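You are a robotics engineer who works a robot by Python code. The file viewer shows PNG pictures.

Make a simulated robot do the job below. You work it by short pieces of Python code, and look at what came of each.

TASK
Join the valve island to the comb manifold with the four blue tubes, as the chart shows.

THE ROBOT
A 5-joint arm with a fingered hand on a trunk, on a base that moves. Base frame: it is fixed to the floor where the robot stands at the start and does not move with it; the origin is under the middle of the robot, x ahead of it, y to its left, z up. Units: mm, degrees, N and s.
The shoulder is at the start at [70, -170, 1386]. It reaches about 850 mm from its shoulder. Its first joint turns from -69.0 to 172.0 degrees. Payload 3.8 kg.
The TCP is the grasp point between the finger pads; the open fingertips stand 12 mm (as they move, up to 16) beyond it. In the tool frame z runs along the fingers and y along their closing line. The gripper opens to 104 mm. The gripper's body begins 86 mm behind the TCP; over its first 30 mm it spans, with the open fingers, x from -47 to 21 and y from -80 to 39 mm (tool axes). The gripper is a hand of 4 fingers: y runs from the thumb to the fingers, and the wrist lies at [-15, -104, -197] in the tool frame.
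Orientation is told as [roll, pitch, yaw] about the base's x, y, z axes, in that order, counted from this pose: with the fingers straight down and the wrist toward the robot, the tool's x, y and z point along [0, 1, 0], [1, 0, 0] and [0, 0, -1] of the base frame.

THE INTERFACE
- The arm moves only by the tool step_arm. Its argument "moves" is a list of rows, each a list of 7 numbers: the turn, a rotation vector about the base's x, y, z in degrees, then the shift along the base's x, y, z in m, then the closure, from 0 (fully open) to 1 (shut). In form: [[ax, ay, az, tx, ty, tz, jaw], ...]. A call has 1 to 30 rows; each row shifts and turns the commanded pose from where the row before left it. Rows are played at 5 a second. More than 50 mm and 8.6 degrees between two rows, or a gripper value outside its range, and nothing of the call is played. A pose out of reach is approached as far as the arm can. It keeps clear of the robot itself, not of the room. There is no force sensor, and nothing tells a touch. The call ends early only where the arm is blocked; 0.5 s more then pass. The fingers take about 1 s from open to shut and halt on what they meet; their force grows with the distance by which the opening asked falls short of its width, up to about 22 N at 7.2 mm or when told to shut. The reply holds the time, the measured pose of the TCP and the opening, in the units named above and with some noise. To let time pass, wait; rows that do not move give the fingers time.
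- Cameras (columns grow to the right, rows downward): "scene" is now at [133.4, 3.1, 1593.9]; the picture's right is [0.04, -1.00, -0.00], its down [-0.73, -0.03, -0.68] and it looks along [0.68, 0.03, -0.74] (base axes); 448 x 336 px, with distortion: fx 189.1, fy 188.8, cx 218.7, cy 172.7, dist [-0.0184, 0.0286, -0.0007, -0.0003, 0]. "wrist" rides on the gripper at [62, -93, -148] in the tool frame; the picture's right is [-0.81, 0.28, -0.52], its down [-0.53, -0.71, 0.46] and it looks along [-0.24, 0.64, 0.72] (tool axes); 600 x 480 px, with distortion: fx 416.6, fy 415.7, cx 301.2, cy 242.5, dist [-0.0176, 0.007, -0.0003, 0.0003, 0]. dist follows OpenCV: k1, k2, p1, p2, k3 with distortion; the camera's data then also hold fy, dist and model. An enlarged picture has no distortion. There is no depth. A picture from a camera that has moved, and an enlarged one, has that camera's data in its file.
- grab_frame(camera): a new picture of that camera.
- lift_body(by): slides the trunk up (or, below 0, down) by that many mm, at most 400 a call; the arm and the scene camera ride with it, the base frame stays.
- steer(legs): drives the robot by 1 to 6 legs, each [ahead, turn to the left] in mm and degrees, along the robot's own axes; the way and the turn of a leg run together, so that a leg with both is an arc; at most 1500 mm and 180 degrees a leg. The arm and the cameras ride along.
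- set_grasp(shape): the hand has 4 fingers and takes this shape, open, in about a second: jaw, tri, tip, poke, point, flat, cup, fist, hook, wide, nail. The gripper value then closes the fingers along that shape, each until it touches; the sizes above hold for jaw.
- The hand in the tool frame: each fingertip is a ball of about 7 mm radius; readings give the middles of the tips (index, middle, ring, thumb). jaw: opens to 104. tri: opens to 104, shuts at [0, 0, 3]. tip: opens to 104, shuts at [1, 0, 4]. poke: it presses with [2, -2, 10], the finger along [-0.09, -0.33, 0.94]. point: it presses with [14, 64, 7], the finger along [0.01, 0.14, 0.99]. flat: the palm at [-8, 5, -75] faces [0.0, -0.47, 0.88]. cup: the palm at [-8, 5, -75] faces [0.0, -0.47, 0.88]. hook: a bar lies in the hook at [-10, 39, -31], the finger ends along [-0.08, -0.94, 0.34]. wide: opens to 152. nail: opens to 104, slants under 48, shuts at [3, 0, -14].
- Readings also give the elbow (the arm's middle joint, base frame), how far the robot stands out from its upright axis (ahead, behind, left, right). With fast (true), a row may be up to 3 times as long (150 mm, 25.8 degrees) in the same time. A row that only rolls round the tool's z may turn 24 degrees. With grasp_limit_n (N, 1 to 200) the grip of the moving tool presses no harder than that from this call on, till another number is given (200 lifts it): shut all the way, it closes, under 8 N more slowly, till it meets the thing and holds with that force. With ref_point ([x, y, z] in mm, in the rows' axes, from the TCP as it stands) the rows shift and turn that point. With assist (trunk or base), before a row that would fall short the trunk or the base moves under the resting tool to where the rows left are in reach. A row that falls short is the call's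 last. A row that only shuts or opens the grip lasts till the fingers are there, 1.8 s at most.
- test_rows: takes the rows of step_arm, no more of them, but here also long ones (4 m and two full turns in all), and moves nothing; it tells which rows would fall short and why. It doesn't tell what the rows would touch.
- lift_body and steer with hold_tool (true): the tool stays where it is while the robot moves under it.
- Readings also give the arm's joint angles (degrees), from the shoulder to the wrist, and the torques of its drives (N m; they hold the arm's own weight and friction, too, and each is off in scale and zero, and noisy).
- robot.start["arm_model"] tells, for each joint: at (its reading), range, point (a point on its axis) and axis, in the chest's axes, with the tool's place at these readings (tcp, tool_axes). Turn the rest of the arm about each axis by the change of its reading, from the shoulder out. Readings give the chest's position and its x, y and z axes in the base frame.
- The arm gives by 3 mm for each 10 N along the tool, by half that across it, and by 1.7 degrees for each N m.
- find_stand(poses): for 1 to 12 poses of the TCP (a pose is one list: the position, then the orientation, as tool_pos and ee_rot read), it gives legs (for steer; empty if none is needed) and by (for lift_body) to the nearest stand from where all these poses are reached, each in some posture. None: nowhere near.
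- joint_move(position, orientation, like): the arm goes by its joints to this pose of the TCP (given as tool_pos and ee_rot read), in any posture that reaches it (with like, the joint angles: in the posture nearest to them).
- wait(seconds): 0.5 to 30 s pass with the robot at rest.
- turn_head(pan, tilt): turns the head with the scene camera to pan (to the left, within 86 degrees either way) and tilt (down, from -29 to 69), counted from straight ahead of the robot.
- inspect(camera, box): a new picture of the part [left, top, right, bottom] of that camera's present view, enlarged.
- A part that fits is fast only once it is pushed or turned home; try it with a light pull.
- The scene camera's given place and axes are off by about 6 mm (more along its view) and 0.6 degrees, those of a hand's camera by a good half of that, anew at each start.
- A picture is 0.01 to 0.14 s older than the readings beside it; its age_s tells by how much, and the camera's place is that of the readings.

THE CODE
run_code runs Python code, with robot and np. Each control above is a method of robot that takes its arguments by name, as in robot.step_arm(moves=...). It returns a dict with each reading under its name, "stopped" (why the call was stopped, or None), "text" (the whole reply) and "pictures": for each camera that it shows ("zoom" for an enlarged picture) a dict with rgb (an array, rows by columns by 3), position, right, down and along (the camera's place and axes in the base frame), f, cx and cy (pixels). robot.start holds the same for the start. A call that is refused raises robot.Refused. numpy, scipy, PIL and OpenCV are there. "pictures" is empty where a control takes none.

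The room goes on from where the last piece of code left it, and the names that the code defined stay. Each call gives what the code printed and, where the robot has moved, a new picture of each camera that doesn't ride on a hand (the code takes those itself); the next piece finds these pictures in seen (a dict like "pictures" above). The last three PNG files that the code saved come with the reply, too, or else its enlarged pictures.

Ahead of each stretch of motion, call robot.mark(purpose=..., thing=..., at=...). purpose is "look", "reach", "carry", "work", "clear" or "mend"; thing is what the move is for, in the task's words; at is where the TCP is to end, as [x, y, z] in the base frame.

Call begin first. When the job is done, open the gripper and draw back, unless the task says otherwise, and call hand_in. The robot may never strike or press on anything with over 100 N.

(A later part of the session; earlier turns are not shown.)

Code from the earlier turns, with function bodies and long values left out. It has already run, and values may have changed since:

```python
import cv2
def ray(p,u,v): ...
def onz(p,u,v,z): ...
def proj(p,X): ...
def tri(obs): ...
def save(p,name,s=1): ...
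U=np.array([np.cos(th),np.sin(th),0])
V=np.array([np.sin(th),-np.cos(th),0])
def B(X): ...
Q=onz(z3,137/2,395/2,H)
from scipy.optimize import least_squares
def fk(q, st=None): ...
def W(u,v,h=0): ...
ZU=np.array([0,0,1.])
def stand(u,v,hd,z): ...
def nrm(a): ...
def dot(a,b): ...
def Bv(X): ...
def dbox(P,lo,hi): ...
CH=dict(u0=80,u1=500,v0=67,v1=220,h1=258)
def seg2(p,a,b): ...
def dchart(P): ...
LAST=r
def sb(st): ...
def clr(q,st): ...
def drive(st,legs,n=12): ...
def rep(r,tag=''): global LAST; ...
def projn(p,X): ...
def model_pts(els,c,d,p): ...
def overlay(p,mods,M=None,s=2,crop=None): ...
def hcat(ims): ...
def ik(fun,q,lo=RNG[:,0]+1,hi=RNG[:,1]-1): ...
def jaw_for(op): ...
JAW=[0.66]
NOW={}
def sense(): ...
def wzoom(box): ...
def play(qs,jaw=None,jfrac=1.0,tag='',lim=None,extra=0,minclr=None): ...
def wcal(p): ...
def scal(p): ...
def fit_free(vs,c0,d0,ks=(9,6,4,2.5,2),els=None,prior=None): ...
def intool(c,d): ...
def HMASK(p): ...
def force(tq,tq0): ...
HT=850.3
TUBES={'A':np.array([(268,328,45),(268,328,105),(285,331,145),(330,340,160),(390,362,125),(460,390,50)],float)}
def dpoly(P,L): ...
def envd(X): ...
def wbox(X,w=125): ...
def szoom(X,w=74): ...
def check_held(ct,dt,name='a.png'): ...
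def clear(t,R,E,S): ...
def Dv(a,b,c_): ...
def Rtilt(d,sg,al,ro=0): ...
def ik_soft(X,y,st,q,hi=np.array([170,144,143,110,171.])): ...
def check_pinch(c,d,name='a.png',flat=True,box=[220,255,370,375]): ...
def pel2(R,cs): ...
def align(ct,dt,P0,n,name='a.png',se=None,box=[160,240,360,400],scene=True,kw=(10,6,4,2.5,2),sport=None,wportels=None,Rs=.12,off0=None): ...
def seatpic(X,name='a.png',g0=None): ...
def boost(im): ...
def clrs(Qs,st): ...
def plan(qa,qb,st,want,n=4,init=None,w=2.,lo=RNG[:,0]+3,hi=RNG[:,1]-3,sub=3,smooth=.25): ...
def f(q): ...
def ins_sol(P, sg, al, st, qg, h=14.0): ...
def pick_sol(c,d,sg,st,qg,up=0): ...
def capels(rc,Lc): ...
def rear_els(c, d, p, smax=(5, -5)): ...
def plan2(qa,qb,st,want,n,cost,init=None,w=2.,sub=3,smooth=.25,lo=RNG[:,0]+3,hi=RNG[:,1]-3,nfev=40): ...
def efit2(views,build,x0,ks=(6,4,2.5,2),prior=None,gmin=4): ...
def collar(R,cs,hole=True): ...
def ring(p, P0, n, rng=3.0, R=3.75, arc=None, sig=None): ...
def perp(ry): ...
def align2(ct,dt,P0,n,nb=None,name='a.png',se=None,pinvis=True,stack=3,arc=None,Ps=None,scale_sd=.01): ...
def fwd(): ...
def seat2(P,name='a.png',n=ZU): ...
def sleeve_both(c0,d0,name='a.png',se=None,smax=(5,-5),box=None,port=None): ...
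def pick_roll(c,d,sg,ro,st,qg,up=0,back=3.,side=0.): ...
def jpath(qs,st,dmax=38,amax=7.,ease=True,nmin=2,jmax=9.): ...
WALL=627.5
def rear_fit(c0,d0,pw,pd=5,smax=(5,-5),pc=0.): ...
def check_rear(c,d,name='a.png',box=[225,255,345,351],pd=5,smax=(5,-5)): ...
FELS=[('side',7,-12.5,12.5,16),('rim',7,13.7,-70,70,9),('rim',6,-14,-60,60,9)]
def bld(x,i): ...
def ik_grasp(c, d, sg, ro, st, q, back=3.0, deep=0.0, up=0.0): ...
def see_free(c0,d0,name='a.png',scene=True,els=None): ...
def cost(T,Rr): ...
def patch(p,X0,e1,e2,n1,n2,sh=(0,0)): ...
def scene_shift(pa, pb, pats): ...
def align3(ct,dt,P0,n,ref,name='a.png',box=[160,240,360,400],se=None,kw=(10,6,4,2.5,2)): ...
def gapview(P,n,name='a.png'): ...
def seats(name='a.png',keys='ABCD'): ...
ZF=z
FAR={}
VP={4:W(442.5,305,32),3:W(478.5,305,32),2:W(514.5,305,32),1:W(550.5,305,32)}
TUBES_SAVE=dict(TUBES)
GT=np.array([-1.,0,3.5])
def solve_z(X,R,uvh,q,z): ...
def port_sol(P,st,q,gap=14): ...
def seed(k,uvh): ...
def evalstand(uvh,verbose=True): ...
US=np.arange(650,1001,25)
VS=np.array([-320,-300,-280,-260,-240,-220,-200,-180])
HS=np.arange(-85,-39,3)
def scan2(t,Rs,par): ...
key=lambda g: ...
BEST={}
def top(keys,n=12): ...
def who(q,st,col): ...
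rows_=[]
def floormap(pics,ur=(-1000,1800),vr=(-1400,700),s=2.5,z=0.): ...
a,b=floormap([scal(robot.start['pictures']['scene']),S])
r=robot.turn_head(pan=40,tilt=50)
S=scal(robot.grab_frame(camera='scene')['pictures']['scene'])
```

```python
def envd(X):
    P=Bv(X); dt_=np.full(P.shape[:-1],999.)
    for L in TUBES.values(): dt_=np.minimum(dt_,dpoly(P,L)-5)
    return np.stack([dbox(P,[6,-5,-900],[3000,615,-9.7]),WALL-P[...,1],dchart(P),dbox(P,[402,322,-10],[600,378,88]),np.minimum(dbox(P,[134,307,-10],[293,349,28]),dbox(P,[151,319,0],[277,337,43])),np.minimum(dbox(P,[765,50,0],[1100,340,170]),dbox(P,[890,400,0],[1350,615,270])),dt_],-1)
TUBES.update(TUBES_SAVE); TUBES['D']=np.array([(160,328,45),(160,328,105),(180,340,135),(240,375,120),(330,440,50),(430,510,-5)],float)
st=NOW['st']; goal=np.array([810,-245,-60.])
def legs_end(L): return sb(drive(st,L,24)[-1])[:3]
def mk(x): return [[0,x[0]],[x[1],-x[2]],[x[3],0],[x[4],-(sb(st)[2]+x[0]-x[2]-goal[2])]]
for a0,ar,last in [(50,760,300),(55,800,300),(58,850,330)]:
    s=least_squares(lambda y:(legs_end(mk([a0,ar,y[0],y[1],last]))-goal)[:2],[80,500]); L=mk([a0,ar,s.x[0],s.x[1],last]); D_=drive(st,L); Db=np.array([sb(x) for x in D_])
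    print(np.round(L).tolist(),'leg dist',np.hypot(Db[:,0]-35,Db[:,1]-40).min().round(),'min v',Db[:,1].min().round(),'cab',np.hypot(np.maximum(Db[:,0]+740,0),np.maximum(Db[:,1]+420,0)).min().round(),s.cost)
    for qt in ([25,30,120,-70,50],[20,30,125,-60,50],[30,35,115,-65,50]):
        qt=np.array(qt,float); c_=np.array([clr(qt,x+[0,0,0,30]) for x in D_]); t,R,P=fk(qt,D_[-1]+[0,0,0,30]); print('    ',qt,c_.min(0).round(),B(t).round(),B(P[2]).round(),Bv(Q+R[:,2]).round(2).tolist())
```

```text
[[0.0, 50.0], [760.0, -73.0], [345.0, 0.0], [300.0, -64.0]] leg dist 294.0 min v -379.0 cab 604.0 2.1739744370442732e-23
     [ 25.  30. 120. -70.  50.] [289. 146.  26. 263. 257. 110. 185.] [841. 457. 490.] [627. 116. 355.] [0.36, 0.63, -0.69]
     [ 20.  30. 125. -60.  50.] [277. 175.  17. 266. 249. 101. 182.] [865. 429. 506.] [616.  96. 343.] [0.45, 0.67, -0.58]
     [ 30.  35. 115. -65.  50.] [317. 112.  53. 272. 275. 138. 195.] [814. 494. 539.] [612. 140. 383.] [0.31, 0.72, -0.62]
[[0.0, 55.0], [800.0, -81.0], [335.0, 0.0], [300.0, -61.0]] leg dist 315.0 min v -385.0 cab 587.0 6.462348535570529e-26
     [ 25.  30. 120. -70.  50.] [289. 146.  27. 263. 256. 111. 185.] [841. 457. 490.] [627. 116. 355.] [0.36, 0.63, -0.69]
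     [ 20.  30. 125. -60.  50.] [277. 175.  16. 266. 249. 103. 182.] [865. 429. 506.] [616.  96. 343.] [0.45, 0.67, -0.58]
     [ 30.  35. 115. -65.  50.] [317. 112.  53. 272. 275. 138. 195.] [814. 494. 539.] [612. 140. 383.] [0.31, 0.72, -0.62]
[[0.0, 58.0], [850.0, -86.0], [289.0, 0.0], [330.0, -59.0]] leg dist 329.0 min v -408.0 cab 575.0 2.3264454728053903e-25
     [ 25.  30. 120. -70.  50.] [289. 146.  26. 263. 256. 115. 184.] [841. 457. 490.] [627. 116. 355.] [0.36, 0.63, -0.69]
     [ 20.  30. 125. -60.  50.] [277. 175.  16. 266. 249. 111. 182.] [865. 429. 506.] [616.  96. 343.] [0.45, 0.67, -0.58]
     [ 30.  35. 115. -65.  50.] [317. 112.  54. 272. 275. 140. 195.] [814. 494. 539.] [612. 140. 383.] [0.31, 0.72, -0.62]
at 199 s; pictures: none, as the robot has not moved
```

```python
def mk(x): return [[0,x[0]],[x[5],0],[x[1],-x[2]],[x[3],0],[x[4],-(sb(st)[2]+x[0]-x[2]-goal[2])]]
s=least_squares(lambda y:(legs_end(mk([60,560,y[0],y[1],320,170]))-goal)[:2],[85,500]); L=mk([60,560,s.x[0],s.x[1],320,170]); D_=drive(st,L); Db=np.array([sb(x) for x in D_])
print(np.round(L).tolist(),'leg dist',np.hypot(Db[:,0]-35,Db[:,1]-40).min().round(),'min v',Db[:,1].min().round(),'cab',np.hypot(np.maximum(Db[:,0]+740,0),np.maximum(Db[:,1]+420,0)).min().round())
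qt=np.array([34,40,110,-70,50.]); print(np.array([clr(qt,x) for x in D_]).min(0).round(),B(fk(qt,D_[-1])[0]))
def cost(T,Rr): return np.r_[np.diff(T,axis=0).ravel()*.08,np.diff(T,2,axis=0).ravel()*.08]
K=plan2(NOW['q'],qt,st,[60,30,55,40,45,40,45],5,cost); qs=jpath(K,st,dmax=46,amax=8.2,jmax=11)
for q in qs: t,R,_=fk(q,st); print(q.round(),B(t).round(),clr(q,st).round())
```

```text
[[0.0, 60.0], [170.0, 0.0], [560.0, -88.0], [492.0, 0.0], [320.0, -59.0]] leg dist 354.0 min v -406.0 cab 511.0
[314.  85.  50. 260. 268. 135. 183.] [758.7 521.9 521.3]
[-44.  45.  79.  53. -47.] [110. 332.  96.] [ 64.  41. 115. 292.  69. 655.  52.]
[-44.  46.  80.  53. -40.] [110. 324.  98.] [ 69.  40. 111. 292.  69. 655.  50.]
[-44.  46.  82.  52. -32.] [109. 314. 102.] [ 76.  39. 107. 293.  69. 656.  47.]
[-44.  47.  83.  52. -24.] [109. 305. 105.] [ 85.  38. 103. 294.  71. 654.  46.]
[-44.  48.  85.  51. -15.] [109. 297. 108.] [ 95.  36.  98. 294.  73. 652.  47.]
[-44.  49.  86.  50.  -7.] [108. 290. 111.] [106.  35.  94. 294.  75. 649.  49.]
[-44.  49.  87.  48.   2.] [108. 283. 114.] [111.  33.  89. 292.  78. 646.  51.]
[-43.  50.  88.  47.  10.] [108. 277. 117.] [114.  32.  85. 290.  81. 642.  54.]
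[-43.  51.  89.  45.  19.] [110. 271. 120.] [118.  30.  79. 287.  85. 638.  56.]
[-42.  52.  90.  43.  28.] [115. 266. 124.] [122.  29.  73. 279.  87. 626.  56.]
[-41.  54.  91.  40.  37.] [125. 261. 129.] [128.  29.  66. 266.  89. 610.  54.]
[-40.  55.  92.  37.  47.] [140. 257. 135.] [135.  29.  57. 249.  93. 590.  51.]
[-38.  56.  92.  32.  56.] [161. 253. 143.] [144.  29.  53. 229. 100. 566.  47.]
[-35.  58.  93.  26.  65.] [188. 252. 152.] [154.  30.  53. 205. 110. 537.  44.]
[-32.  60.  94.  18.  73.] [223. 256. 161.] [165.  32.  54. 180. 119. 504.  43.]
[-29.  61.  94.   9.  79.] [260. 263. 174.] [178.  34.  56. 155. 131. 471.  46.]
[-25.  61.  95.  -0.  82.] [300. 273. 191.] [195.  39.  58. 139. 146. 435.  54.]
[-19.  61.  96. -10.  81.] [337. 280. 213.] [216.  47.  58. 142. 169. 402.  64.]
[-13.  59.  98. -21.  80.] [370. 283. 241.] [244.  59.  61. 161. 203. 377.  84.]
[ -7.  57.  99. -30.  78.] [397. 281. 276.] [278.  72.  66. 187. 244. 363. 121.]
[ -0.  55. 102. -38.  74.] [415. 270. 315.] [315.  89.  74. 224. 287. 364. 164.]
[  6.  52. 104. -45.  69.] [427. 255. 355.] [311. 108.  98. 265. 311. 375. 208.]
[ 13.  49. 106. -52.  64.] [436. 243. 396.] [305. 130. 133. 307. 293. 393. 224.]
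[ 20.  46. 108. -59.  59.] [441. 229. 438.] [304. 154. 151. 351. 280. 416. 206.]
[ 27.  43. 109. -65.  55.] [443. 215. 480.] [307. 180. 127. 379. 272. 445. 194.]
[ 32.  41. 110. -68.  51.] [442. 204. 509.] [312. 198. 114. 371. 271. 467. 189.]
[ 34.  40. 110. -70.  50.] [441. 199. 521.] [314. 206. 109. 368. 272. 477. 189.]
at 199 s; pictures: none, as the robot has not moved
```

```python
robot.mark(purpose='reach',thing='free end of the blue tube from comb port B, by way of the bench front',at=[float(x) for x in FAR['B'][0]])
r=play(qs,minclr=np.array([50,25,45,40,40,40,35]))
if r and not r['stopped']:
    st=NOW['st']; s=least_squares(lambda y:(legs_end(mk([60,560,y[0],y[1],320,170]))-goal)[:2],[85,500]); L=mk([60,560,s.x[0],s.x[1],320,170])
    r=robot.steer(legs=[[float(a),float(b)] for a,b in L[:3]]); rep(r); sense()
    S=scal(robot.grab_frame(camera='scene')['pictures']['scene']); save(S,'a.png',2.5)
```

```text
rows 27 clear [ 64.2  28.6  52.8 139.   68.8 363.4  43.2]
 t=205.1 stop None tcpB [444.6 199.4 522. ] open 23.6 q [ 34.1  40.1 109.3 -69.6  49.8] st [-322.7  111.5   27.3 1439. ] fk-err [ 0.4 -2.2 -1.7] 0.04
   off target (B) [ 3.2  0.3 -0.3]
 t=213.5 stop None tcpB [686.9  22.6 520.3] open 23.6 q [ 33.8  40.3 109.5 -69.6  50.1] st [  48.2 -411.4   -0.2 1438.9] fk-err [-1.1  0.  -1. ] 0.07
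time: 213.5
tool_pos: [985.6, 454.6, 1380.3]
ee_rot: [23.7, -42.7, -20.2]
opening: 23.6
shape: tip
fingertips: [[0.1, 19.3, 3.8], [-7.9, -4.0, -47.8], [-25.4, -6.7, -55.4], [0.3, -19.6, 2.9]]
joint angles: [33.8, 40.3, 0.0, 109.5, 0.0, -69.6, 50.1]
joint torques: [10.78, 8.5, 0.81, 2.86, 0.21, 0.72, 0.11]
elbow: [614.6, 295.6, 1240.7]
trunk travel left (down, up): [-892.0, 48.0]
robot x, y, heading: [217.1, 525.0, 28.6]
stands out: [663.0, 272.0, 309.0, 477.0]
chest position: [216.7, 525.9, 1438.9]
chest axes: [[0.8768, 0.4809, 0.0001], [-0.4809, 0.8768, 0.0002], [0.0, -0.0002, 1.0]]
head pan, tilt: [39.9, 50.1]
cut short: leg 3
at 214 s; pictures: scene, a.png
```

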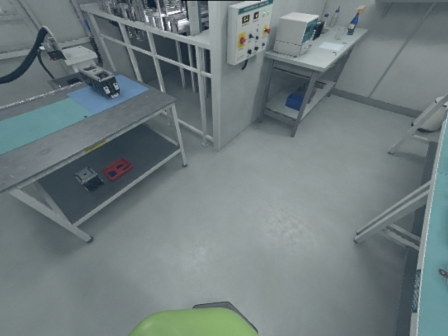

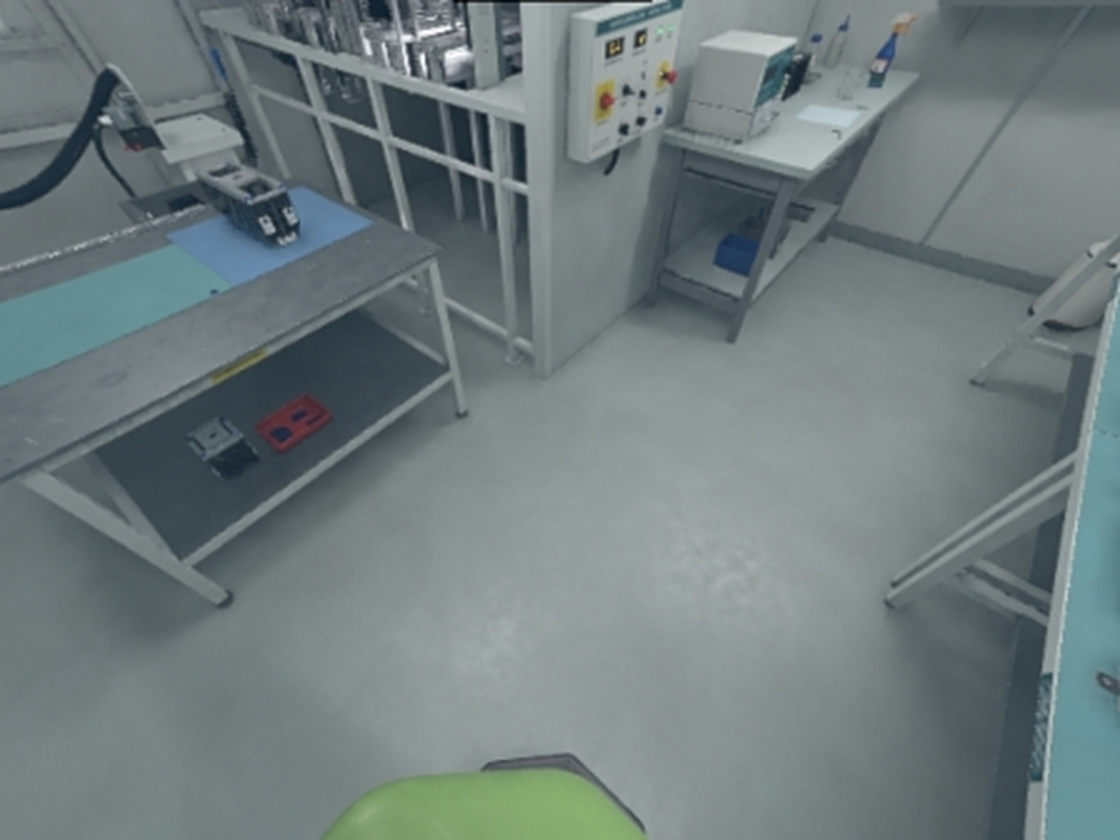

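```python
print(B(onz(S,890/2.5,603/2.5,0)),B(onz(S,896/2.5,586/2.5,0)),B(onz(S,978/2.5,384/2.5,0)))
for z in (100,150,200): print(z,B(onz(S,1018/2.5,622/2.5,z)),B(onz(S,995/2.5,800/2.5,z)),B(onz(S,945/2.5,578/2.5,z)))
st=NOW['st']
def mk2(x): return [[x[0],0],[x[1],-(sb(st)[2]-goal[2])]]
s=least_squares(lambda y:(legs_end(mk2(y))-goal)[:2],[490,320]); L=mk2(s.x); print(L); D_=drive(st,L); print(np.array([clr(NOW['q'],x) for x in D_]).min(0).round())
```

```text
[1365.8   66.1 -860. ] [1443.4   65.6 -860. ] [2774.6   89.6 -860. ]
100 [1480.2  343.4 -760. ] [ 928.4  351.5 -760. ] [1497.7  148.5 -760. ]
150 [1437.4  317.2 -710. ] [ 903.5  325.1 -710. ] [1454.3  128.6 -710. ]
200 [1394.6  291.  -660. ] [ 878.6  298.6 -660. ] [1410.9  108.7 -660. ]
[[np.float64(476.7684817520895), 0], [np.float64(344.8129987065703), np.float64(-59.84352252101182)]]
[315.  82.  89. 261. 407. 137. 305.]
at 214 s; pictures: none, as the robot has not moved
```

```python
r=robot.steer(legs=[[float(a),float(b)] for a,b in L]); rep(r)
r=robot.turn_head(pan=-48,tilt=48); rep(r); sense()
S=scal(robot.grab_frame(camera='scene')['pictures']['scene']); save(S,'a.png',2.5)
ZV=szoom(W(500,320,30),74); save(ZV,'b.png',3); print(B(S['position']))
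```

```text
t=219.6 stop None tcpB [767.4 521.  518.9] open 23.6 q [ 33.8  40.3 109.5 -69.7  50.1] st [ 814.7 -247.9  -59.4 1439.8] fk-err [ 1.4 -0.2  1. ] 0.11
 t=221.6 stop None tcpB [767.3 521.2 518.7] open 23.6 q [ 33.8  40.3 109.5 -69.7  50.1] st [ 814.8 -247.6  -59.4 1439.8] fk-err [ 1.5 -0.2  1.2] 0.06
[ 816.6 -124.8  784.3]
at 222 s; pictures: scene, a.png, b.png
```

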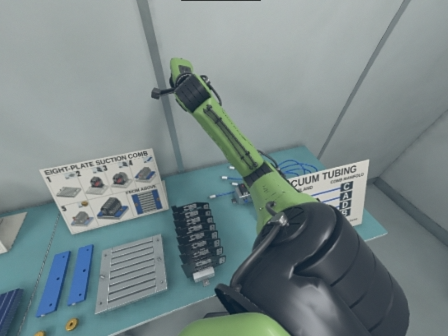

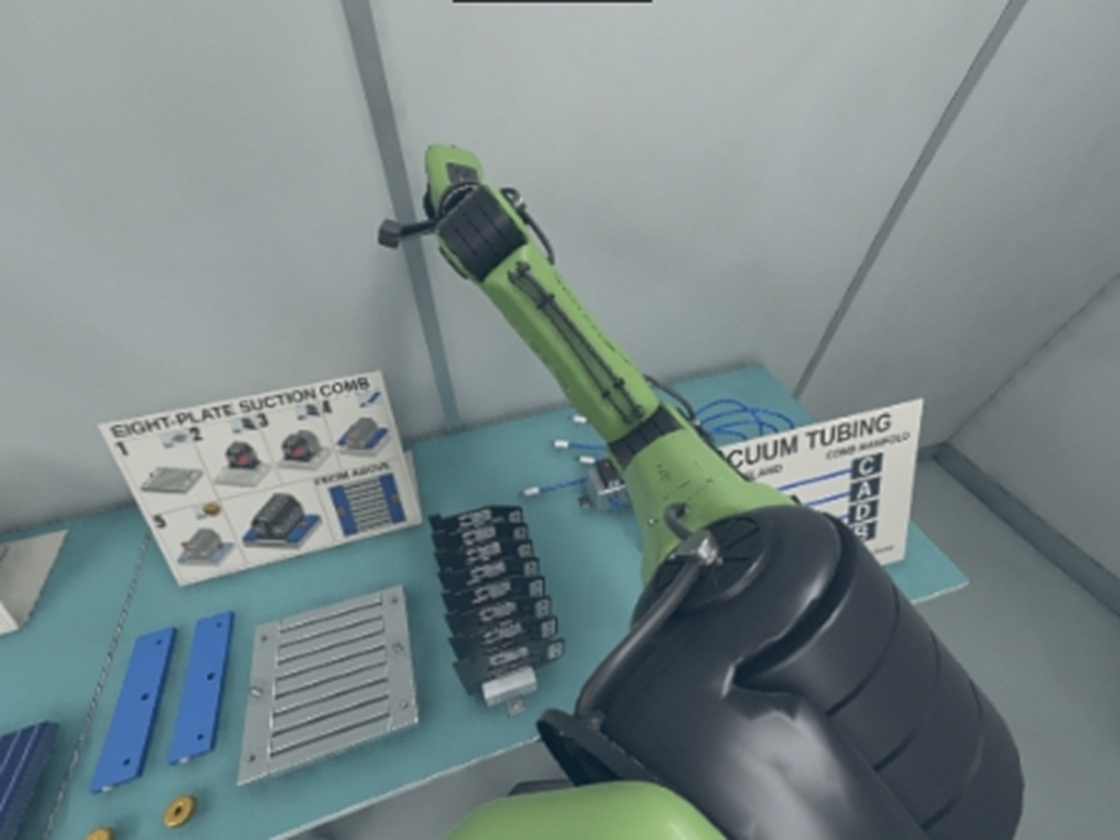

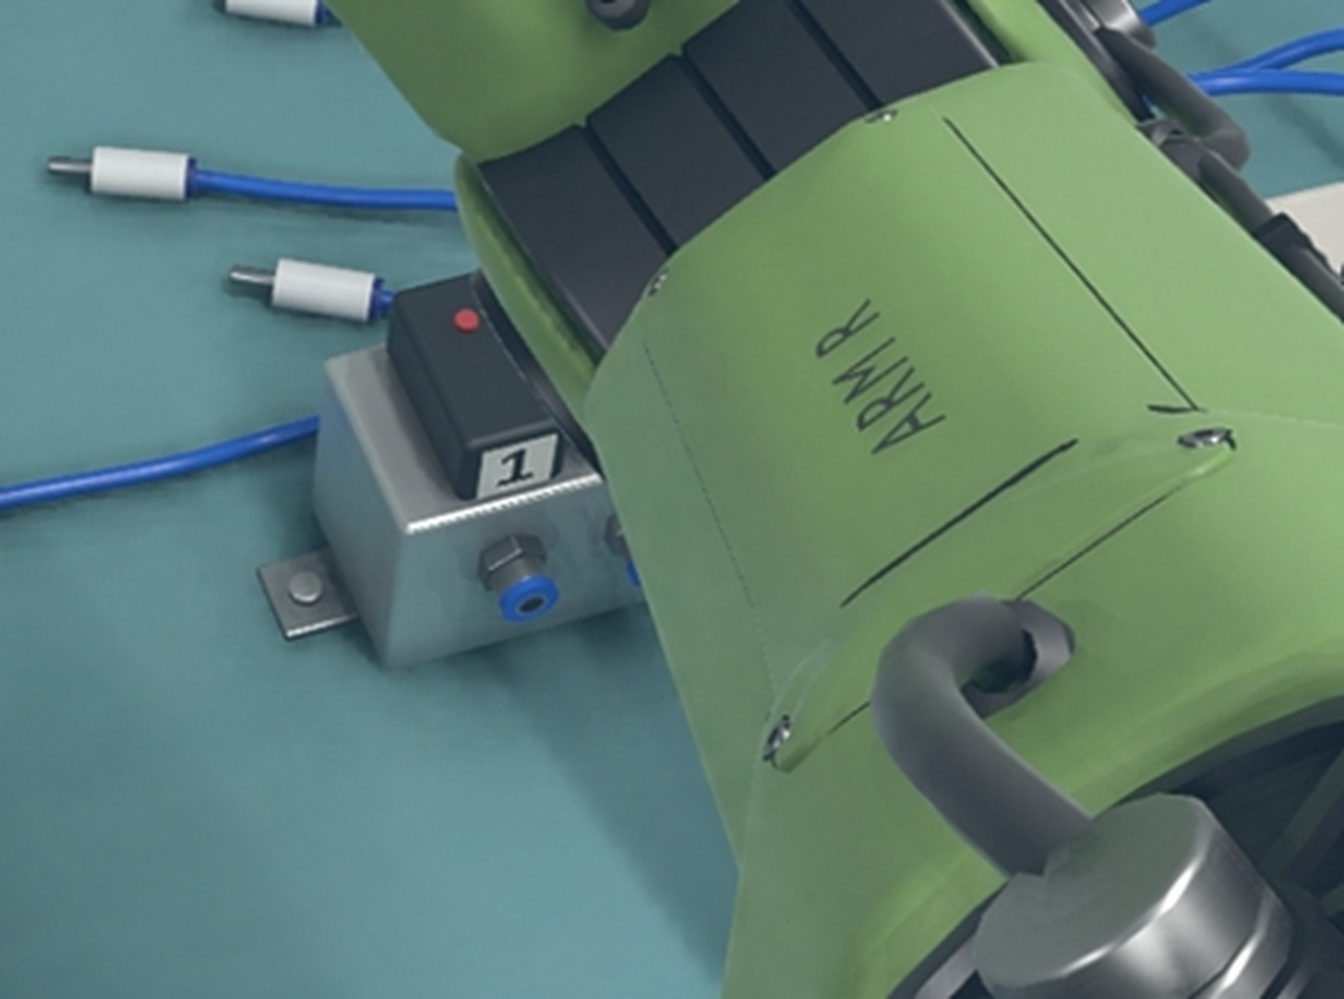

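```python
def drawbox(img,p,lo,hi,s,col):
    cs=[W(a,b,c) for a in (lo[0],hi[0]) for b in (lo[1],hi[1]) for c in (lo[2],hi[2])]
    for i in range(8):
        for j in (1,2,4):
            if not i&j:
                L_=projn(p,np.linspace(cs[i],cs[i|j],12)); cv2.polylines(img,[((L_+.5)*s).astype(np.int32)],False,col,1,cv2.LINE_AA)
z=scal(szoom(W(720,250,60),130)); s=2.6; img=cv2.resize(z['rgb'],None,fx=s,fy=s,interpolation=cv2.INTER_CUBIC)
drawbox(img,z,[765,50,0],[1100,340,170],s,(255,0,0)); drawbox(img,z,[402,322,-10],[600,378,88],s,(255,255,0)); save(img,'a.png')
pv=scal(ZV); P1,sc_=ring(pv,VP[1],-V,rng=5); pf=scal(ZF)
uv=proj(pv,P1); 
y_,M2,e2=efit2([pf],lambda x,i:([('rim',8,0,-70,70,11),('rim',8,-3,-70,70,11),('side',8,-2.4,-.6,8)],x,-V),VP[1],ks=(5,3,2),prior=lambda x:[((x-VP[1])@nrm(VP[1]-pf['position']))*3])
X,res=tri([(pv,*uv),(pf,*proj(pf,y_))]); print(B(P1),B(y_),'->',B(X),res)
for k in 'ABC':
    bl=lambda x,i:(FELS,np.r_[x[:2],HT+7],U*np.cos(np.radians(x[2]))+V*np.sin(np.radians(x[2])))
    p_=scal(szoom(FAR[k][0])); x,M,e=efit2([p_],bl,np.r_[FAR[k][0][:2],np.degrees(np.arcsin(FAR[k][1]@V))],ks=(8,6,4,2.5,2)); print(k,B(bl(x,0)[1]),x[2].round(1),e,B(FAR[k][0]))
```

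```text
[550.1 305.8  32.6] [550.5 304.4  31.8] -> [550.1 305.   32.6] [0.7, 0.7]
A [687.4 404.1  -2.7] 2.6 [0.48] [683.  403.4  -2.7]
B [552.9 445.5  -2.7] 29.8 [0.31] [549.1 444.6  -2.7]
C [589.9 504.3  -2.7] 24.3 [0.31] [585.9 503.6  -2.7]
at 222 s; pictures: a.png
```

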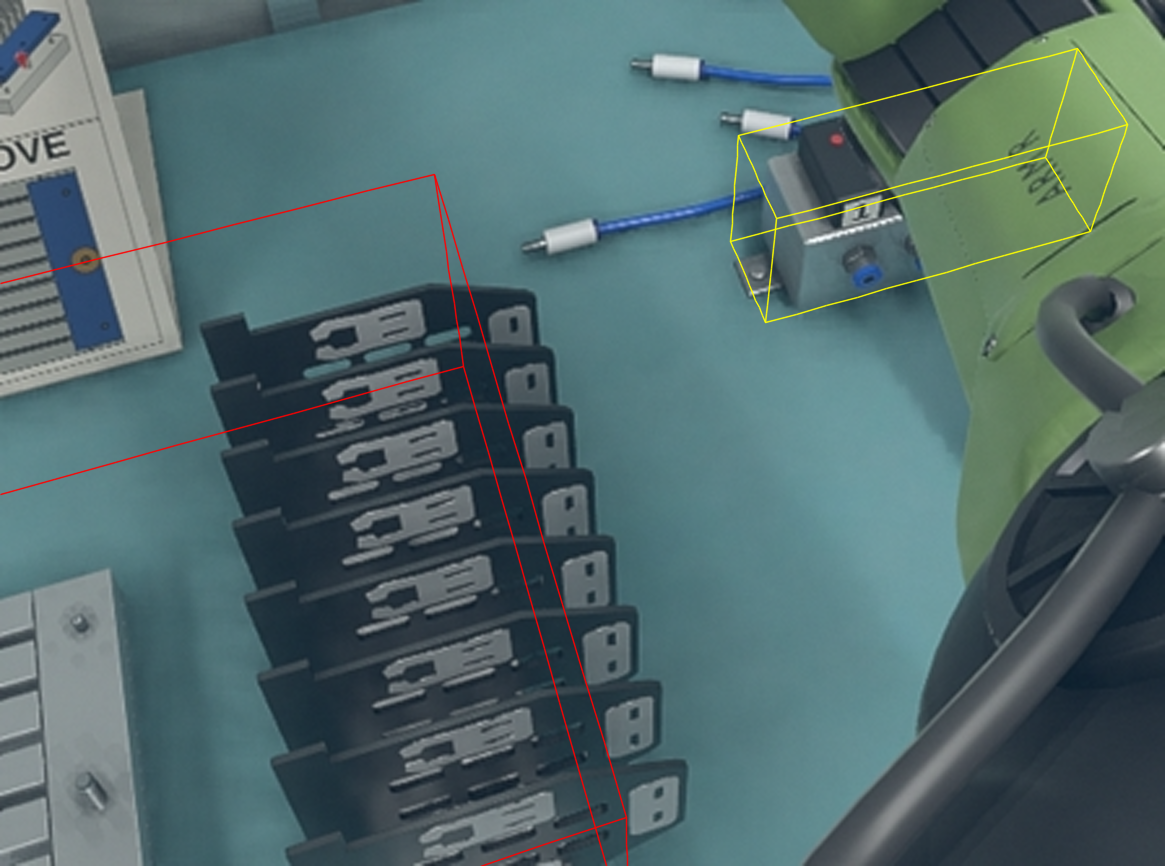

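```python
def vline(obs):
    A=[];b=[]
    for p,u,v in obs:
        o,d=ray(p,u,v); n=nrm(np.array([-d[1],d[0]])); A.append(n); b.append(n@o[:2])
    return np.linalg.lstsq(np.array(A),np.array(b),rcond=None)[0]
xy=vline([(pf,184/3,200/3),(z,537/2.6,320/2.6)]); print(B(np.r_[xy,860]))
def onv(p,u,v,vv): o,d=ray(p,u,v); return o+d*(vv-B(o)[1])/(d@V)
vv=B(np.r_[xy,860])[1]
for uv in [(533,291),(430,284),(243,315),(201,325)]: print(B(onv(z,uv[0]/2.6,uv[1]/2.6,vv)))
print(B(onv(pf,186/3,218/3,vv)))
h_=B(onv(z,533/2.6,291/2.6,vv))[2]
for uv in [(551,349),(686,762)]: print(B(onz(z,uv[0]/2.6,uv[1]/2.6,860+h_)))
for uv in [(181,350),(145,92)]: print('chart2',B(onz(z,uv[0]/2.6,uv[1]/2.6,HT+3)))
o,d=ray(S,922/2.5,400/2.5); print('chart corner',B(o+d*(860+255-o[2])/d[2]))
```

```text
[730.1 303.8   0. ]
[730.9 303.8 109.3]
[778.1 303.8 137.4]
[860.8 303.8 151.6]
[879.1 303.8 152.3]
[728.9 303.8  40.1]
[731.3 271.  109.3]
[731.5  79.  109.3]
chart2 [907.3 399.3  -6.7]
chart2 [904.3 587.8  -6.7]
chart corner [ 90.1 209.5 255. ]
at 222 s; pictures: none, as the robot has not moved
```

```python
def envd(X):
    P=Bv(X); dt_=np.full(P.shape[:-1],999.)
    for L_ in TUBES.values(): dt_=np.minimum(dt_,dpoly(P,L_)-5)
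    rack=np.minimum.reduce([dbox(P,[728,70,0],[900,308,120]),dbox(P,[750,70,0],[900,308,140]),dbox(P,[785,70,0],[900,308,156]),dbox(P,[765,50,0],[815,345,45]),dbox(P,[890,395,0],[1350,615,270])])
    valve=np.minimum(dbox(P,[412,320,-10],[582,380,62]),dbox(P,[425,323,0],[568,375,88]))
    return np.stack([dbox(P,[6,-5,-900],[3000,615,-9.7]),WALL-P[...,1],dchart(P),valve,np.minimum(dbox(P,[134,307,-10],[293,349,28]),dbox(P,[151,319,0],[277,337,43])),rack,dt_],-1)
def dchart(P):
    p=P[...,1:]; du=lambda a,b:np.maximum(np.maximum(a-P[...,0],P[...,0]-b),0)
    return np.minimum(np.hypot(seg2(p,[CH['v0'],0],[CH['v1'],CH['h1']]),du(84,507)),np.hypot(seg2(p,[245,0],[170,175]),du(160,428)))
img=cv2.resize(pv['rgb'],None,fx=2,fy=2,interpolation=cv2.INTER_CUBIC); drawbox(img,pv,[412,320,-10],[582,380,62],2,(255,255,0)); drawbox(img,pv,[425,323,62],[568,375,88],2,(255,0,0))
im2=cv2.resize(pf['rgb'],None,fx=2,fy=2,interpolation=cv2.INTER_CUBIC); drawbox(im2,pf,[412,320,-10],[582,380,62],2,(255,255,0)); drawbox(im2,pf,[425,323,62],[568,375,88],2,(255,0,0)); save(hcat([img[:,:600],im2[:,100:700]]),'a.png')
for k,dv in (('A',[2,.3]),('B',[2,.4]),('C',[2,.3]),('D',[2,.3])): FAR[k]=(FAR[k][0]+U*dv[0]+V*dv[1],FAR[k][1])
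VP={4:W(442.1,305,32.5),3:W(478.1,305,32.5),2:W(514.1,305,32.5),1:W(550.1,305,32.5)}
u0,v0,hd0,z0=sb(NOW['st'])
QS={'B':[25,32,30,-33,48],'D':[55,33,15,-45,30],'A':[25,15,50,-40,15],'C':[38,30,25,-36,38]}
def pick_al(k,st,q=None):
    c_,d_=FAR[k]; y=np.cross(-ZU,d_)
    def f(q): t,R,P=fk(q,st); return np.r_[t+R@GT-c_-ZU*2.3,200*(R[:,1]-y)]
    q,e=ik(f,np.array(QS[k] if q is None else q,float)); return q,e,np.degrees(np.arcsin(fk(q,st)[1][:,2]@d_))
for hd in (hd0,-62,-65):
    for z_ in (z0,1460,1480):
        st=stand(u0,v0,hd,z_); q,e,al=pick_al('B',st); qp,ep,ro=port_sol(VP[4],st,np.array([-5,40,70,-85,115.]),12)
        print(round(hd),round(z_),'B e %.1f al %.1f'%(e,al),q.round(),clr(q,st).round()[[2,3,5]],'| 4: e %.1f ro %.0f'%(ep,ro),qp.round(),who(qp,st,2)[:2])
for hd in (-56,-53,-50,-47):
    for z_ in (z0,1460,1480):
        st=stand(u0,v0,hd,z_); qp,ep,ro=port_sol(VP[4],st,np.array([-5,40,70,-85,115.]),12); print(hd,round(z_),'4: e %.1f ro %.0f'%(ep,ro),qp.round(),who(qp,st,2))
```

```text
-59 1440 B e 0.0 al -5.2 [ 19.  34.  43. -45.  52.] [47. 16. 99.] | 4: e 0.0 ro -11 [-10.  41.  77. -92. 119.] [(22, 10, [556.0, 168.0, 248.0]), (21, 13, [569.0, 209.0, 229.0])]
-59 1460 B e 0.0 al -2.9 [ 22.  33.  34. -37.  52.] [ 51.  14. 100.] | 4: e 0.0 ro -9 [ -8.  40.  73. -88. 118.] [(21, 9, [566.0, 210.0, 235.0]), (22, 11, [555.0, 168.0, 256.0])]
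-59 1480 B e 0.0 al -0.1 [ 29.  32.  17. -24.  50.] [ 63.  12. 102.] | 4: e 0.0 ro -7 [ -7.  38.  68. -83. 118.] [(21, 6, [562.0, 210.0, 241.0]), (22, 13, [554.0, 169.0, 263.0])]
-62 1440 B e 0.0 al -2.9 [ 21.  32.  42. -43.  50.] [ 42.  14. 100.] | 4: e 0.0 ro -8 [ -7.  40.  77. -91. 115.] [(21, 5, [562.0, 208.0, 233.0]), (22, 7, [550.0, 165.0, 250.0])]
-62 1460 B e 0.0 al -0.9 [ 24.  31.  33. -35.  50.] [ 47.  13. 101.] | 4: e 0.0 ro -6 [ -6.  39.  73. -87. 115.] [(21, 2, [558.0, 208.0, 239.0]), (22, 9, [549.0, 166.0, 258.0])]
-62 1480 B e 0.5 al 2.2 [ 34.  30.  10. -19.  47.] [ 63.  10. 104.] | 4: e 0.0 ro -5 [ -4.  37.  68. -83. 114.] [(21, -2, [555.0, 209.0, 245.0]), (22, 10, [548.0, 167.0, 265.0])]
-65 1440 B e 0.0 al -0.5 [ 24.  30.  41. -41.  48.] [ 38.  12. 102.] | 4: e 0.0 ro -5 [ -4.  39.  77. -91. 112.] [(21, -3, [553.0, 207.0, 238.0]), (22, 5, [543.0, 163.0, 253.0])]
-65 1460 B e 0.0 al 1.3 [ 27.  29.  30. -33.  47.] [ 43.  11. 103.] | 4: e 0.0 ro -3 [ -3.  37.  73. -86. 111.] [(21, -7, [550.0, 207.0, 243.0]), (22, 7, [543.0, 164.0, 260.0])]
-65 1480 B e 2.9 al 4.1 [ 35.  28.  10. -18.  45.] [ 57.   9. 104.] | 4: e 0.0 ro -2 [ -1.  36.  68. -82. 111.] [(21, -10, [547.0, 208.0, 249.0]), (22, 9, [542.0, 165.0, 268.0])]
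-56 1440 4: e 0.0 ro -14 [-13.  42.  77. -93. 122.] [(22, 15, [564.0, 171.0, 244.0]), (13, 17, [427.0, 238.0, 85.0]), (14, 20, [443.0, 239.0, 76.0])]
-56 1460 4: e 0.0 ro -12 [-12.  41.  72. -89. 122.] [(22, 15, [563.0, 171.0, 252.0]), (13, 17, [425.0, 238.0, 85.0]), (14, 19, [441.0, 239.0, 76.0])]
-56 1480 4: e 0.0 ro -10 [-10.  40.  67. -84. 121.] [(21, 15, [571.0, 211.0, 235.0]), (22, 16, [562.0, 172.0, 260.0]), (13, 17, [423.0, 238.0, 84.0])]
-53 1440 4: e 0.0 ro -18 [-16.  43.  76. -94. 126.] [(13, 18, [430.0, 238.0, 86.0]), (22, 20, [572.0, 174.0, 240.0]), (14, 21, [445.0, 239.0, 76.0])]
-53 1460 4: e 0.0 ro -15 [-14.  42.  71. -90. 125.] [(13, 17, [428.0, 238.0, 86.0]), (22, 20, [571.0, 174.0, 248.0]), (14, 20, [444.0, 239.0, 76.0])]
-53 1480 4: e 0.0 ro -13 [-12.  40.  67. -85. 125.] [(13, 17, [426.0, 238.0, 85.0]), (14, 19, [442.0, 239.0, 76.0]), (7, 20, [437.0, 232.0, 114.0])]
-50 1440 4: e 0.0 ro -21 [-18.  44.  74. -95. 129.] [(13, 18, [433.0, 238.0, 87.0]), (19, 22, [422.0, 255.0, 52.0]), (14, 22, [448.0, 239.0, 76.0])]
-50 1460 4: e 0.0 ro -18 [-16.  42.  70. -90. 128.] [(13, 18, [431.0, 238.0, 86.0]), (14, 21, [446.0, 239.0, 76.0]), (19, 22, [421.0, 255.0, 52.0])]
-50 1480 4: e 0.0 ro -16 [-15.  41.  65. -86. 128.] [(13, 17, [429.0, 238.0, 86.0]), (14, 20, [444.0, 239.0, 76.0]), (19, 21, [420.0, 255.0, 51.0])]
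-47 1440 4: e 0.0 ro -24 [-20.  44.  73. -96. 132.] [(13, 19, [436.0, 238.0, 87.0]), (19, 22, [423.0, 255.0, 54.0]), (14, 24, [450.0, 239.0, 75.0])]
-47 1460 4: e 0.0 ro -22 [-19.  43.  68. -91. 131.] [(13, 18, [433.0, 238.0, 87.0]), (19, 22, [422.0, 255.0, 53.0]), (14, 23, [448.0, 239.0, 76.0])]
-47 1480 4: e 0.0 ro -19 [-17.  41.  64. -86. 131.] [(13, 18, [431.0, 238.0, 87.0]), (19, 22, [421.0, 255.0, 52.0]), (14, 22, [447.0, 239.0, 76.0])]
at 222 s; pictures: a.png
```

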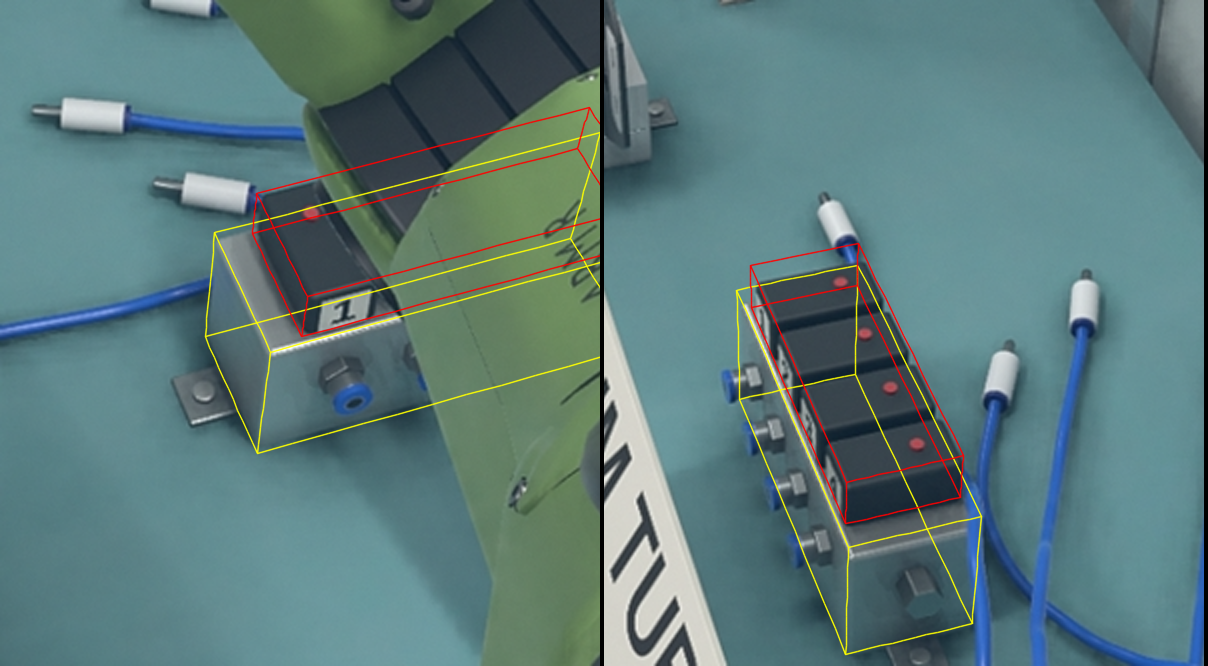

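```python
r=robot.set_grasp(shape='tri'); rep(r); JAW[0]=0.; print(r['fingertips'])
r=robot.lift_body(by=35); rep(r); sense(); st=NOW['st']
qg,e,al=pick_al('B',st); print(qg,e,al,clr(qg,st).round())
def pick_q(c_,d_,st,q,up=0,side=0,back=0,ro=0):
    y0=np.cross(-ZU,d_); y=y0*np.cos(np.radians(ro))+ZU*np.sin(np.radians(ro))
    def f(q): t,R,P=fk(q,st); return np.r_[t+R@GT-c_-ZU*(2.3+up)-y0*side+d_*back,200*(R[:,1]-y)]
    q,e=ik(f,np.array(q,float)); return q,e,np.degrees(np.arcsin(fk(q,st)[1][:,2]@d_))
qh,e,al=pick_q(*FAR['B'],st,qg,up=36); print(qh,e,al,clr(qh,st).round())
qh2,e,al=pick_q(*FAR['B'],st,qh,up=110,side=15); print(qh2,e,al,clr(qh2,st).round())
def cost(T,Rr): return np.r_[np.diff(T,axis=0).ravel()*.08,np.diff(T,2,axis=0).ravel()*.08]
K=plan2(NOW['q'],qh2,st,[60,60,45,40,45,45,35],3,cost); qs=jpath(np.vstack([K,qh]),st,dmax=46,amax=8.2,jmax=10)
for q in qs: t,R,_=fk(q,st); print(q.round(),B(t).round(),clr(q,st).round())
```

```text
t=222.5 stop None tcpB [767.3 521.2 518.7] open 95.7 q [ 33.8  40.3 109.5 -69.7  50.1] st [ 814.8 -247.6  -59.4 1439.8] fk-err [ 1.4 -0.2  1.2] 0.06
[[8.2, 58.5, 3.4], [-9.6, 51.9, 5.0], [-25.4, -6.7, -55.4], [0.2, -58.2, 1.9]]
 t=223.9 stop None tcpB [768.6 521.3 552.8] open 98.2 q [ 33.9  40.3 109.6 -69.8  50. ] st [ 814.4 -248.3  -59.4 1473.1] fk-err [-0.6  0.   1.5] 0.09
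[ 25.6  32.2  24.7 -29.8  51. ] 2.000000016125398e-06 -1.147219962230796 [ 13. 139.  57.  13. 232. 101.  -1.]
[ 19.2  34.1  43.3 -45.6  51.9] 2.000000008282889e-06 -5.389484850909964 [ 48. 138.  55.  30. 246. 112.  32.]
[ 19.6  37.7  56.4 -63.3  47.2] 2.000000030929934e-06 -12.261314521563515 [121. 121.  77.  69. 273. 158. 100.]
[ 33.  40. 109. -70.  50.] [762. 523. 537.] [347.  83. 117. 293. 440. 237. 331.]
[ 31.  41. 106. -71.  49.] [747. 527. 504.] [343.  78. 113. 292. 435. 236. 328.]
[ 29.  41. 103. -73.  49.] [728. 529. 463.] [338.  73. 109. 290. 431. 235. 325.]
[ 27.  41. 100. -73.  48.] [709. 531. 422.] [333.  70. 106. 289. 427. 225. 323.]
[ 25.  41.  96. -73.  48.] [690. 530. 381.] [329.  69. 103. 288. 424. 217. 322.]
[ 23.  41.  91. -73.  48.] [670. 526. 341.] [324.  71. 102. 287. 421. 200. 321.]
[ 22.  41.  87. -73.  47.] [648. 520. 301.] [312.  74. 101. 260. 420. 183. 321.]
[ 21.  40.  82. -72.  47.] [628. 512. 262.] [274.  78. 100. 219. 419. 170. 280.]
[ 20.  40.  76. -70.  47.] [607. 503. 222.] [236.  85. 100. 179. 392. 165. 234.]
[ 20.  39.  70. -69.  47.] [585. 491. 185.] [196.  95.  96. 140. 350. 170. 188.]
[ 20.  38.  63. -67.  47.] [563. 475. 148.] [158. 108.  87. 102. 309. 178. 143.]
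[ 20.  38.  56. -63.  47.] [544. 458. 111.] [119. 121.  76.  67. 271. 157.  98.]
[ 19.  36.  49. -55.  49.] [538. 445.  69.] [ 77. 134.  62.  39. 247. 133.  54.]
[ 19.  35.  45. -49.  51.] [546. 444.  46.] [ 55. 138.  56.  29. 244. 118.  36.]
[ 19.  34.  43. -46.  52.] [552. 446.  39.] [ 48. 138.  55.  30. 246. 112.  32.]
at 225 s; pictures: scene
```

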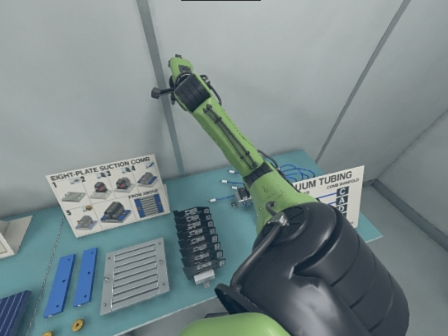

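```python
r=play(qs,jaw_for(27),.7,minclr=np.array([30,30,30,20,30,30,15])); print(LAST['fingertips'])
c,d=see_free(*FAR['B']); save(NOW['w'],'b.png',1.5)
```

```text
rows 15 clear [ 48.1  69.2  55.2  29.3 243.7 112.   31.6]
 t=230.8 stop None tcpB [552.2 445.7  41. ] open 28.6 q [ 19.   34.2  43.9 -46.3  52.2] st [ 814.6 -248.8  -59.4 1473.1] fk-err [-0.4  0.3 -0.1] 0.12
   off target (B) [-0.4 -0.1  2.1]
[[9.4, 21.5, 4.4], [-9.6, 21.5, 4.7], [-25.4, -6.7, -55.4], [0.2, -22.4, 3.2]]
wrist [551.4 446.6  -2.6] [0.868, 0.497, 0.015] 0.05 42
at 231 s; pictures: scene, a.png, b.png
```

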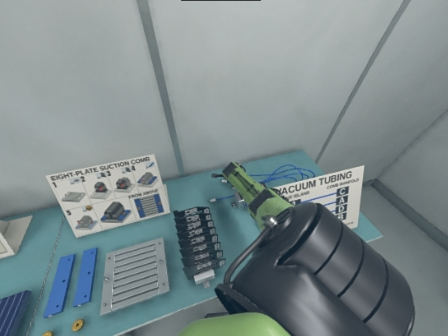

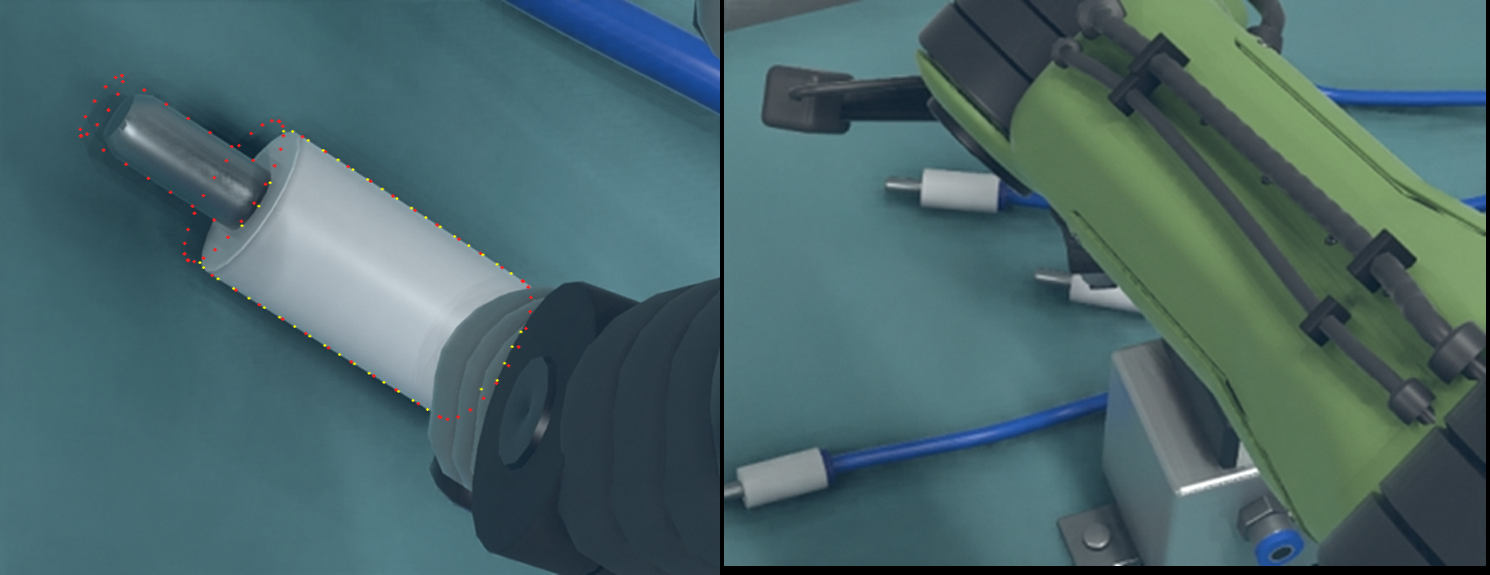

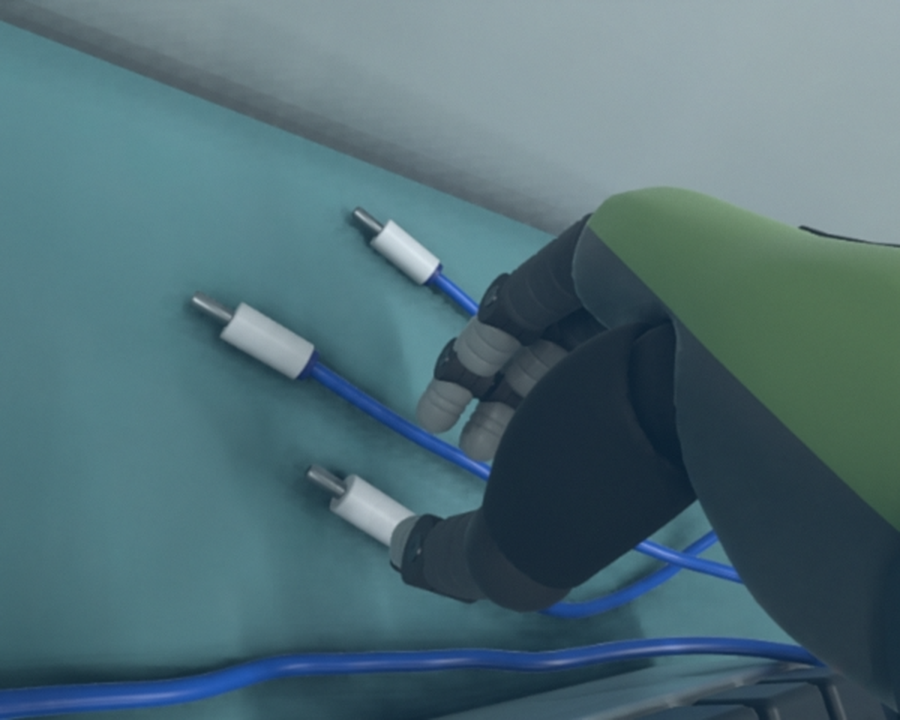

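```python
PELS=[('side',7,-6,12.5,16),('rim',6.9,14,-75,75,13),('rim',6.9,14,112,145,4),('rim',6.9,14,215,248,4),('side',3,18,25.5,7),('rim',2.2,28,120,240,5)]
def multi_fit(pw,c0,d0,els,pd=10,pc=0.,offs=(0,-1.5,1.5,-3,3),extra=None):
    best=None
    for s in offs:
        for ks in ((12,8,5,3,2),(5,3,2)):
            c1,d1,M,e=fit_free([pw],c0+d0*s,d0,ks,els=els,prior=lambda a,b:np.r_[(b-d0)*pd,(a-c0)*pc,extra(a,b) if extra else []])
            a,n=model_pts(els,c1,d1,pw); r=np.abs(dot(M[0][0]-a,n)); vis=np.ones(len(a),bool)
            if pw.get('mask') is not None: xi=np.clip(a.round().astype(int),0,[pw['mask'].shape[1]-1,pw['mask'].shape[0]-1]); vis=~pw['mask'][xi[:,1],xi[:,0]]
            sc=np.mean(np.where(M[0][1],np.minimum(r,1.2),1.2)[vis])
            if best is None or sc<best[0]: best=(sc,c1,d1,M)
    return best
def see_front(c0,d0,name='a.png',els=None,flat=True):
    pw=wcal(wzoom(wbox(c0+d0*6))); pw['ks']=2; els=els or PELS
    sc,c1,d1,M=multi_fit(pw,c0,d0,els,extra=(lambda a,b:[b[2]*60]) if flat else None); print('wrist',B(c1),Bv(Q+d1).round(3).tolist(),round(sc,2),M[0][1].sum())
    save(overlay(pw,[(els,c1,d1)],M[0],1.3),name); return c1,d1
c,d=see_front(c,d)
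GT=np.array([2.5,0,3.8]); st=NOW['st']; d=nrm(d*[1,1,0])
print(pick_q(c,d,st,qg))
```

```text
wrist [549.8 445.7  -2.6] [0.861, 0.509, -0.011] 0.27 71
(array([ 25.6,  32.5,  24.4, -29.9,  51.8]), 1.999999992327361e-06, np.float64(-1.05741679096117))
at 231 s; pictures: a.png
```

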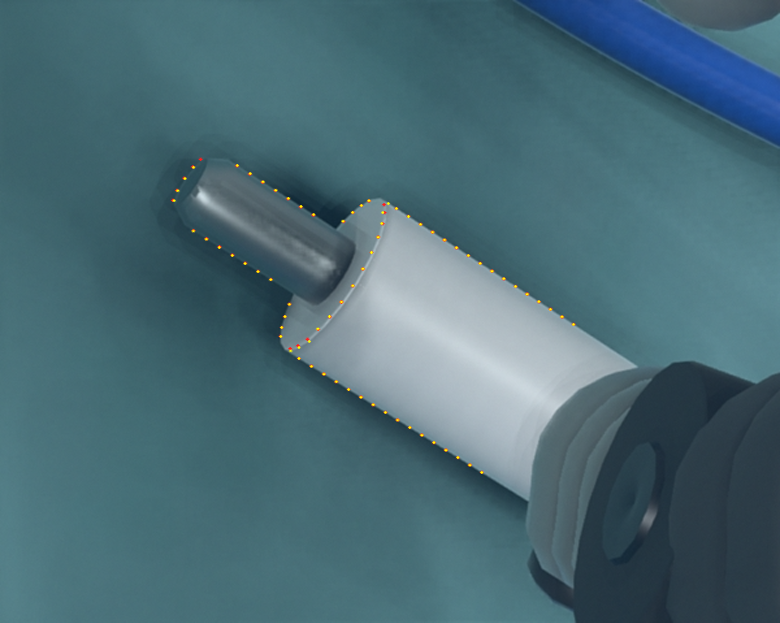

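```python
def down_to(c_,d_,ups=(31,22,13,6,2,.4,0),ro=2.5,side=0.):
    st=NOW['st']; off=fk(NOW['q'],st)[0]-NOW['t']; q=NOW['q']; qs=[]; X0=NOW['t']+NOW['R']@GT; lat=(X0-c_)*[1,1,0]; h0=X0[2]-(HT+7+2.3)
    cc=np.r_[c_[:2],HT+7]
    for i,up in enumerate(ups):
        w=min(1,(i+1)/3); q,e,al=pick_q(cc+off+lat*(1-w),d_,st,q,up=up*h0/38,ro=ro*w,side=side*w); qs.append(q)
        if e>.1: print('ik err',e)
    print('al %.1f'%al); return qs
def tipsB(): return [B(NOW['t']+NOW['R']@np.array(f)).tolist() for f in [LAST['fingertips'][i] for i in (0,1,3)]]
TQa=np.array(LAST['joint torques'])
r=play(down_to(c,d)); print(LAST['fingertips'],np.round(tipsB(),1),force(LAST['joint torques'],TQa))
TELS=[('side',7,-10,12.5,16,(1,)),('side',7,7,12.8,10,(-1,)),('rim',6.9,14,-75,75,13),('rim',6.9,14,112,145,4),('rim',6.9,14,215,248,4),('side',3,18,25.5,7),('rim',2.2,28,120,240,5)]
def held3(ct,dt,name='a.png',box=[195,250,355,378],pc=.05):
    pw=wcal(wzoom(box)); pw['mask']=HMASK(pw); pw['ks']=1.4; c0=NOW['t']+NOW['R']@ct; d0=NOW['R']@dt
    sc,c1,d1,M=multi_fit(pw,c0,d0,TELS,pc=pc); a,b=intool(c1,d1); ft=np.array(LAST['fingertips'])[[0,1,3]]
    print('sleeve in tool',a,b.round(3).tolist(),'score %.2f n %d'%(sc,M[0][1].sum()),'delta %.1f'%(a[2]-3.5),'world',B(c1),Bv(Q+d1).round(3).tolist(),'tips',ft.tolist())
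    save(overlay(pw,[(TELS,c1,d1)],M[0],1.5),name); return a,b
a,b=held3(*intool(c,d))
```

```text
al 2.2
rows 7 clear [ 13.7 139.6  40.9   5.8 223.6  99.2  -1.5]
 t=232.5 stop None tcpB [548.2 445.1   2.7] open 28.6 q [ 20.9  32.9  30.  -27.8  56.2] st [ 814.9 -248.5  -59.4 1473.3] fk-err [-1.  -0.1  0.7] 0.04
   off target (B) [-0.3  0.9 -0.3]
[[9.4, 21.5, 4.4], [-9.6, 21.5, 4.7], [-25.4, -6.7, -55.4], [0.2, -22.4, 3.2]] [[544.6 468.6  -0.1]
 [528.2 459.   -1.1]
 [558.9 426.1  -1.2]] [-0.8 -1.1  2.1]
sleeve in tool [ 2.6 -0.   6.3] [1.0, -0.012, 0.027] score 0.23 n 65 delta 2.8 world [549.6 446.7  -3.3] [0.868, 0.496, 0.01] tips [[9.4, 21.5, 4.4], [-9.6, 21.5, 4.7], [0.2, -22.4, 3.2]]
at 233 s; pictures: scene, a.png
```

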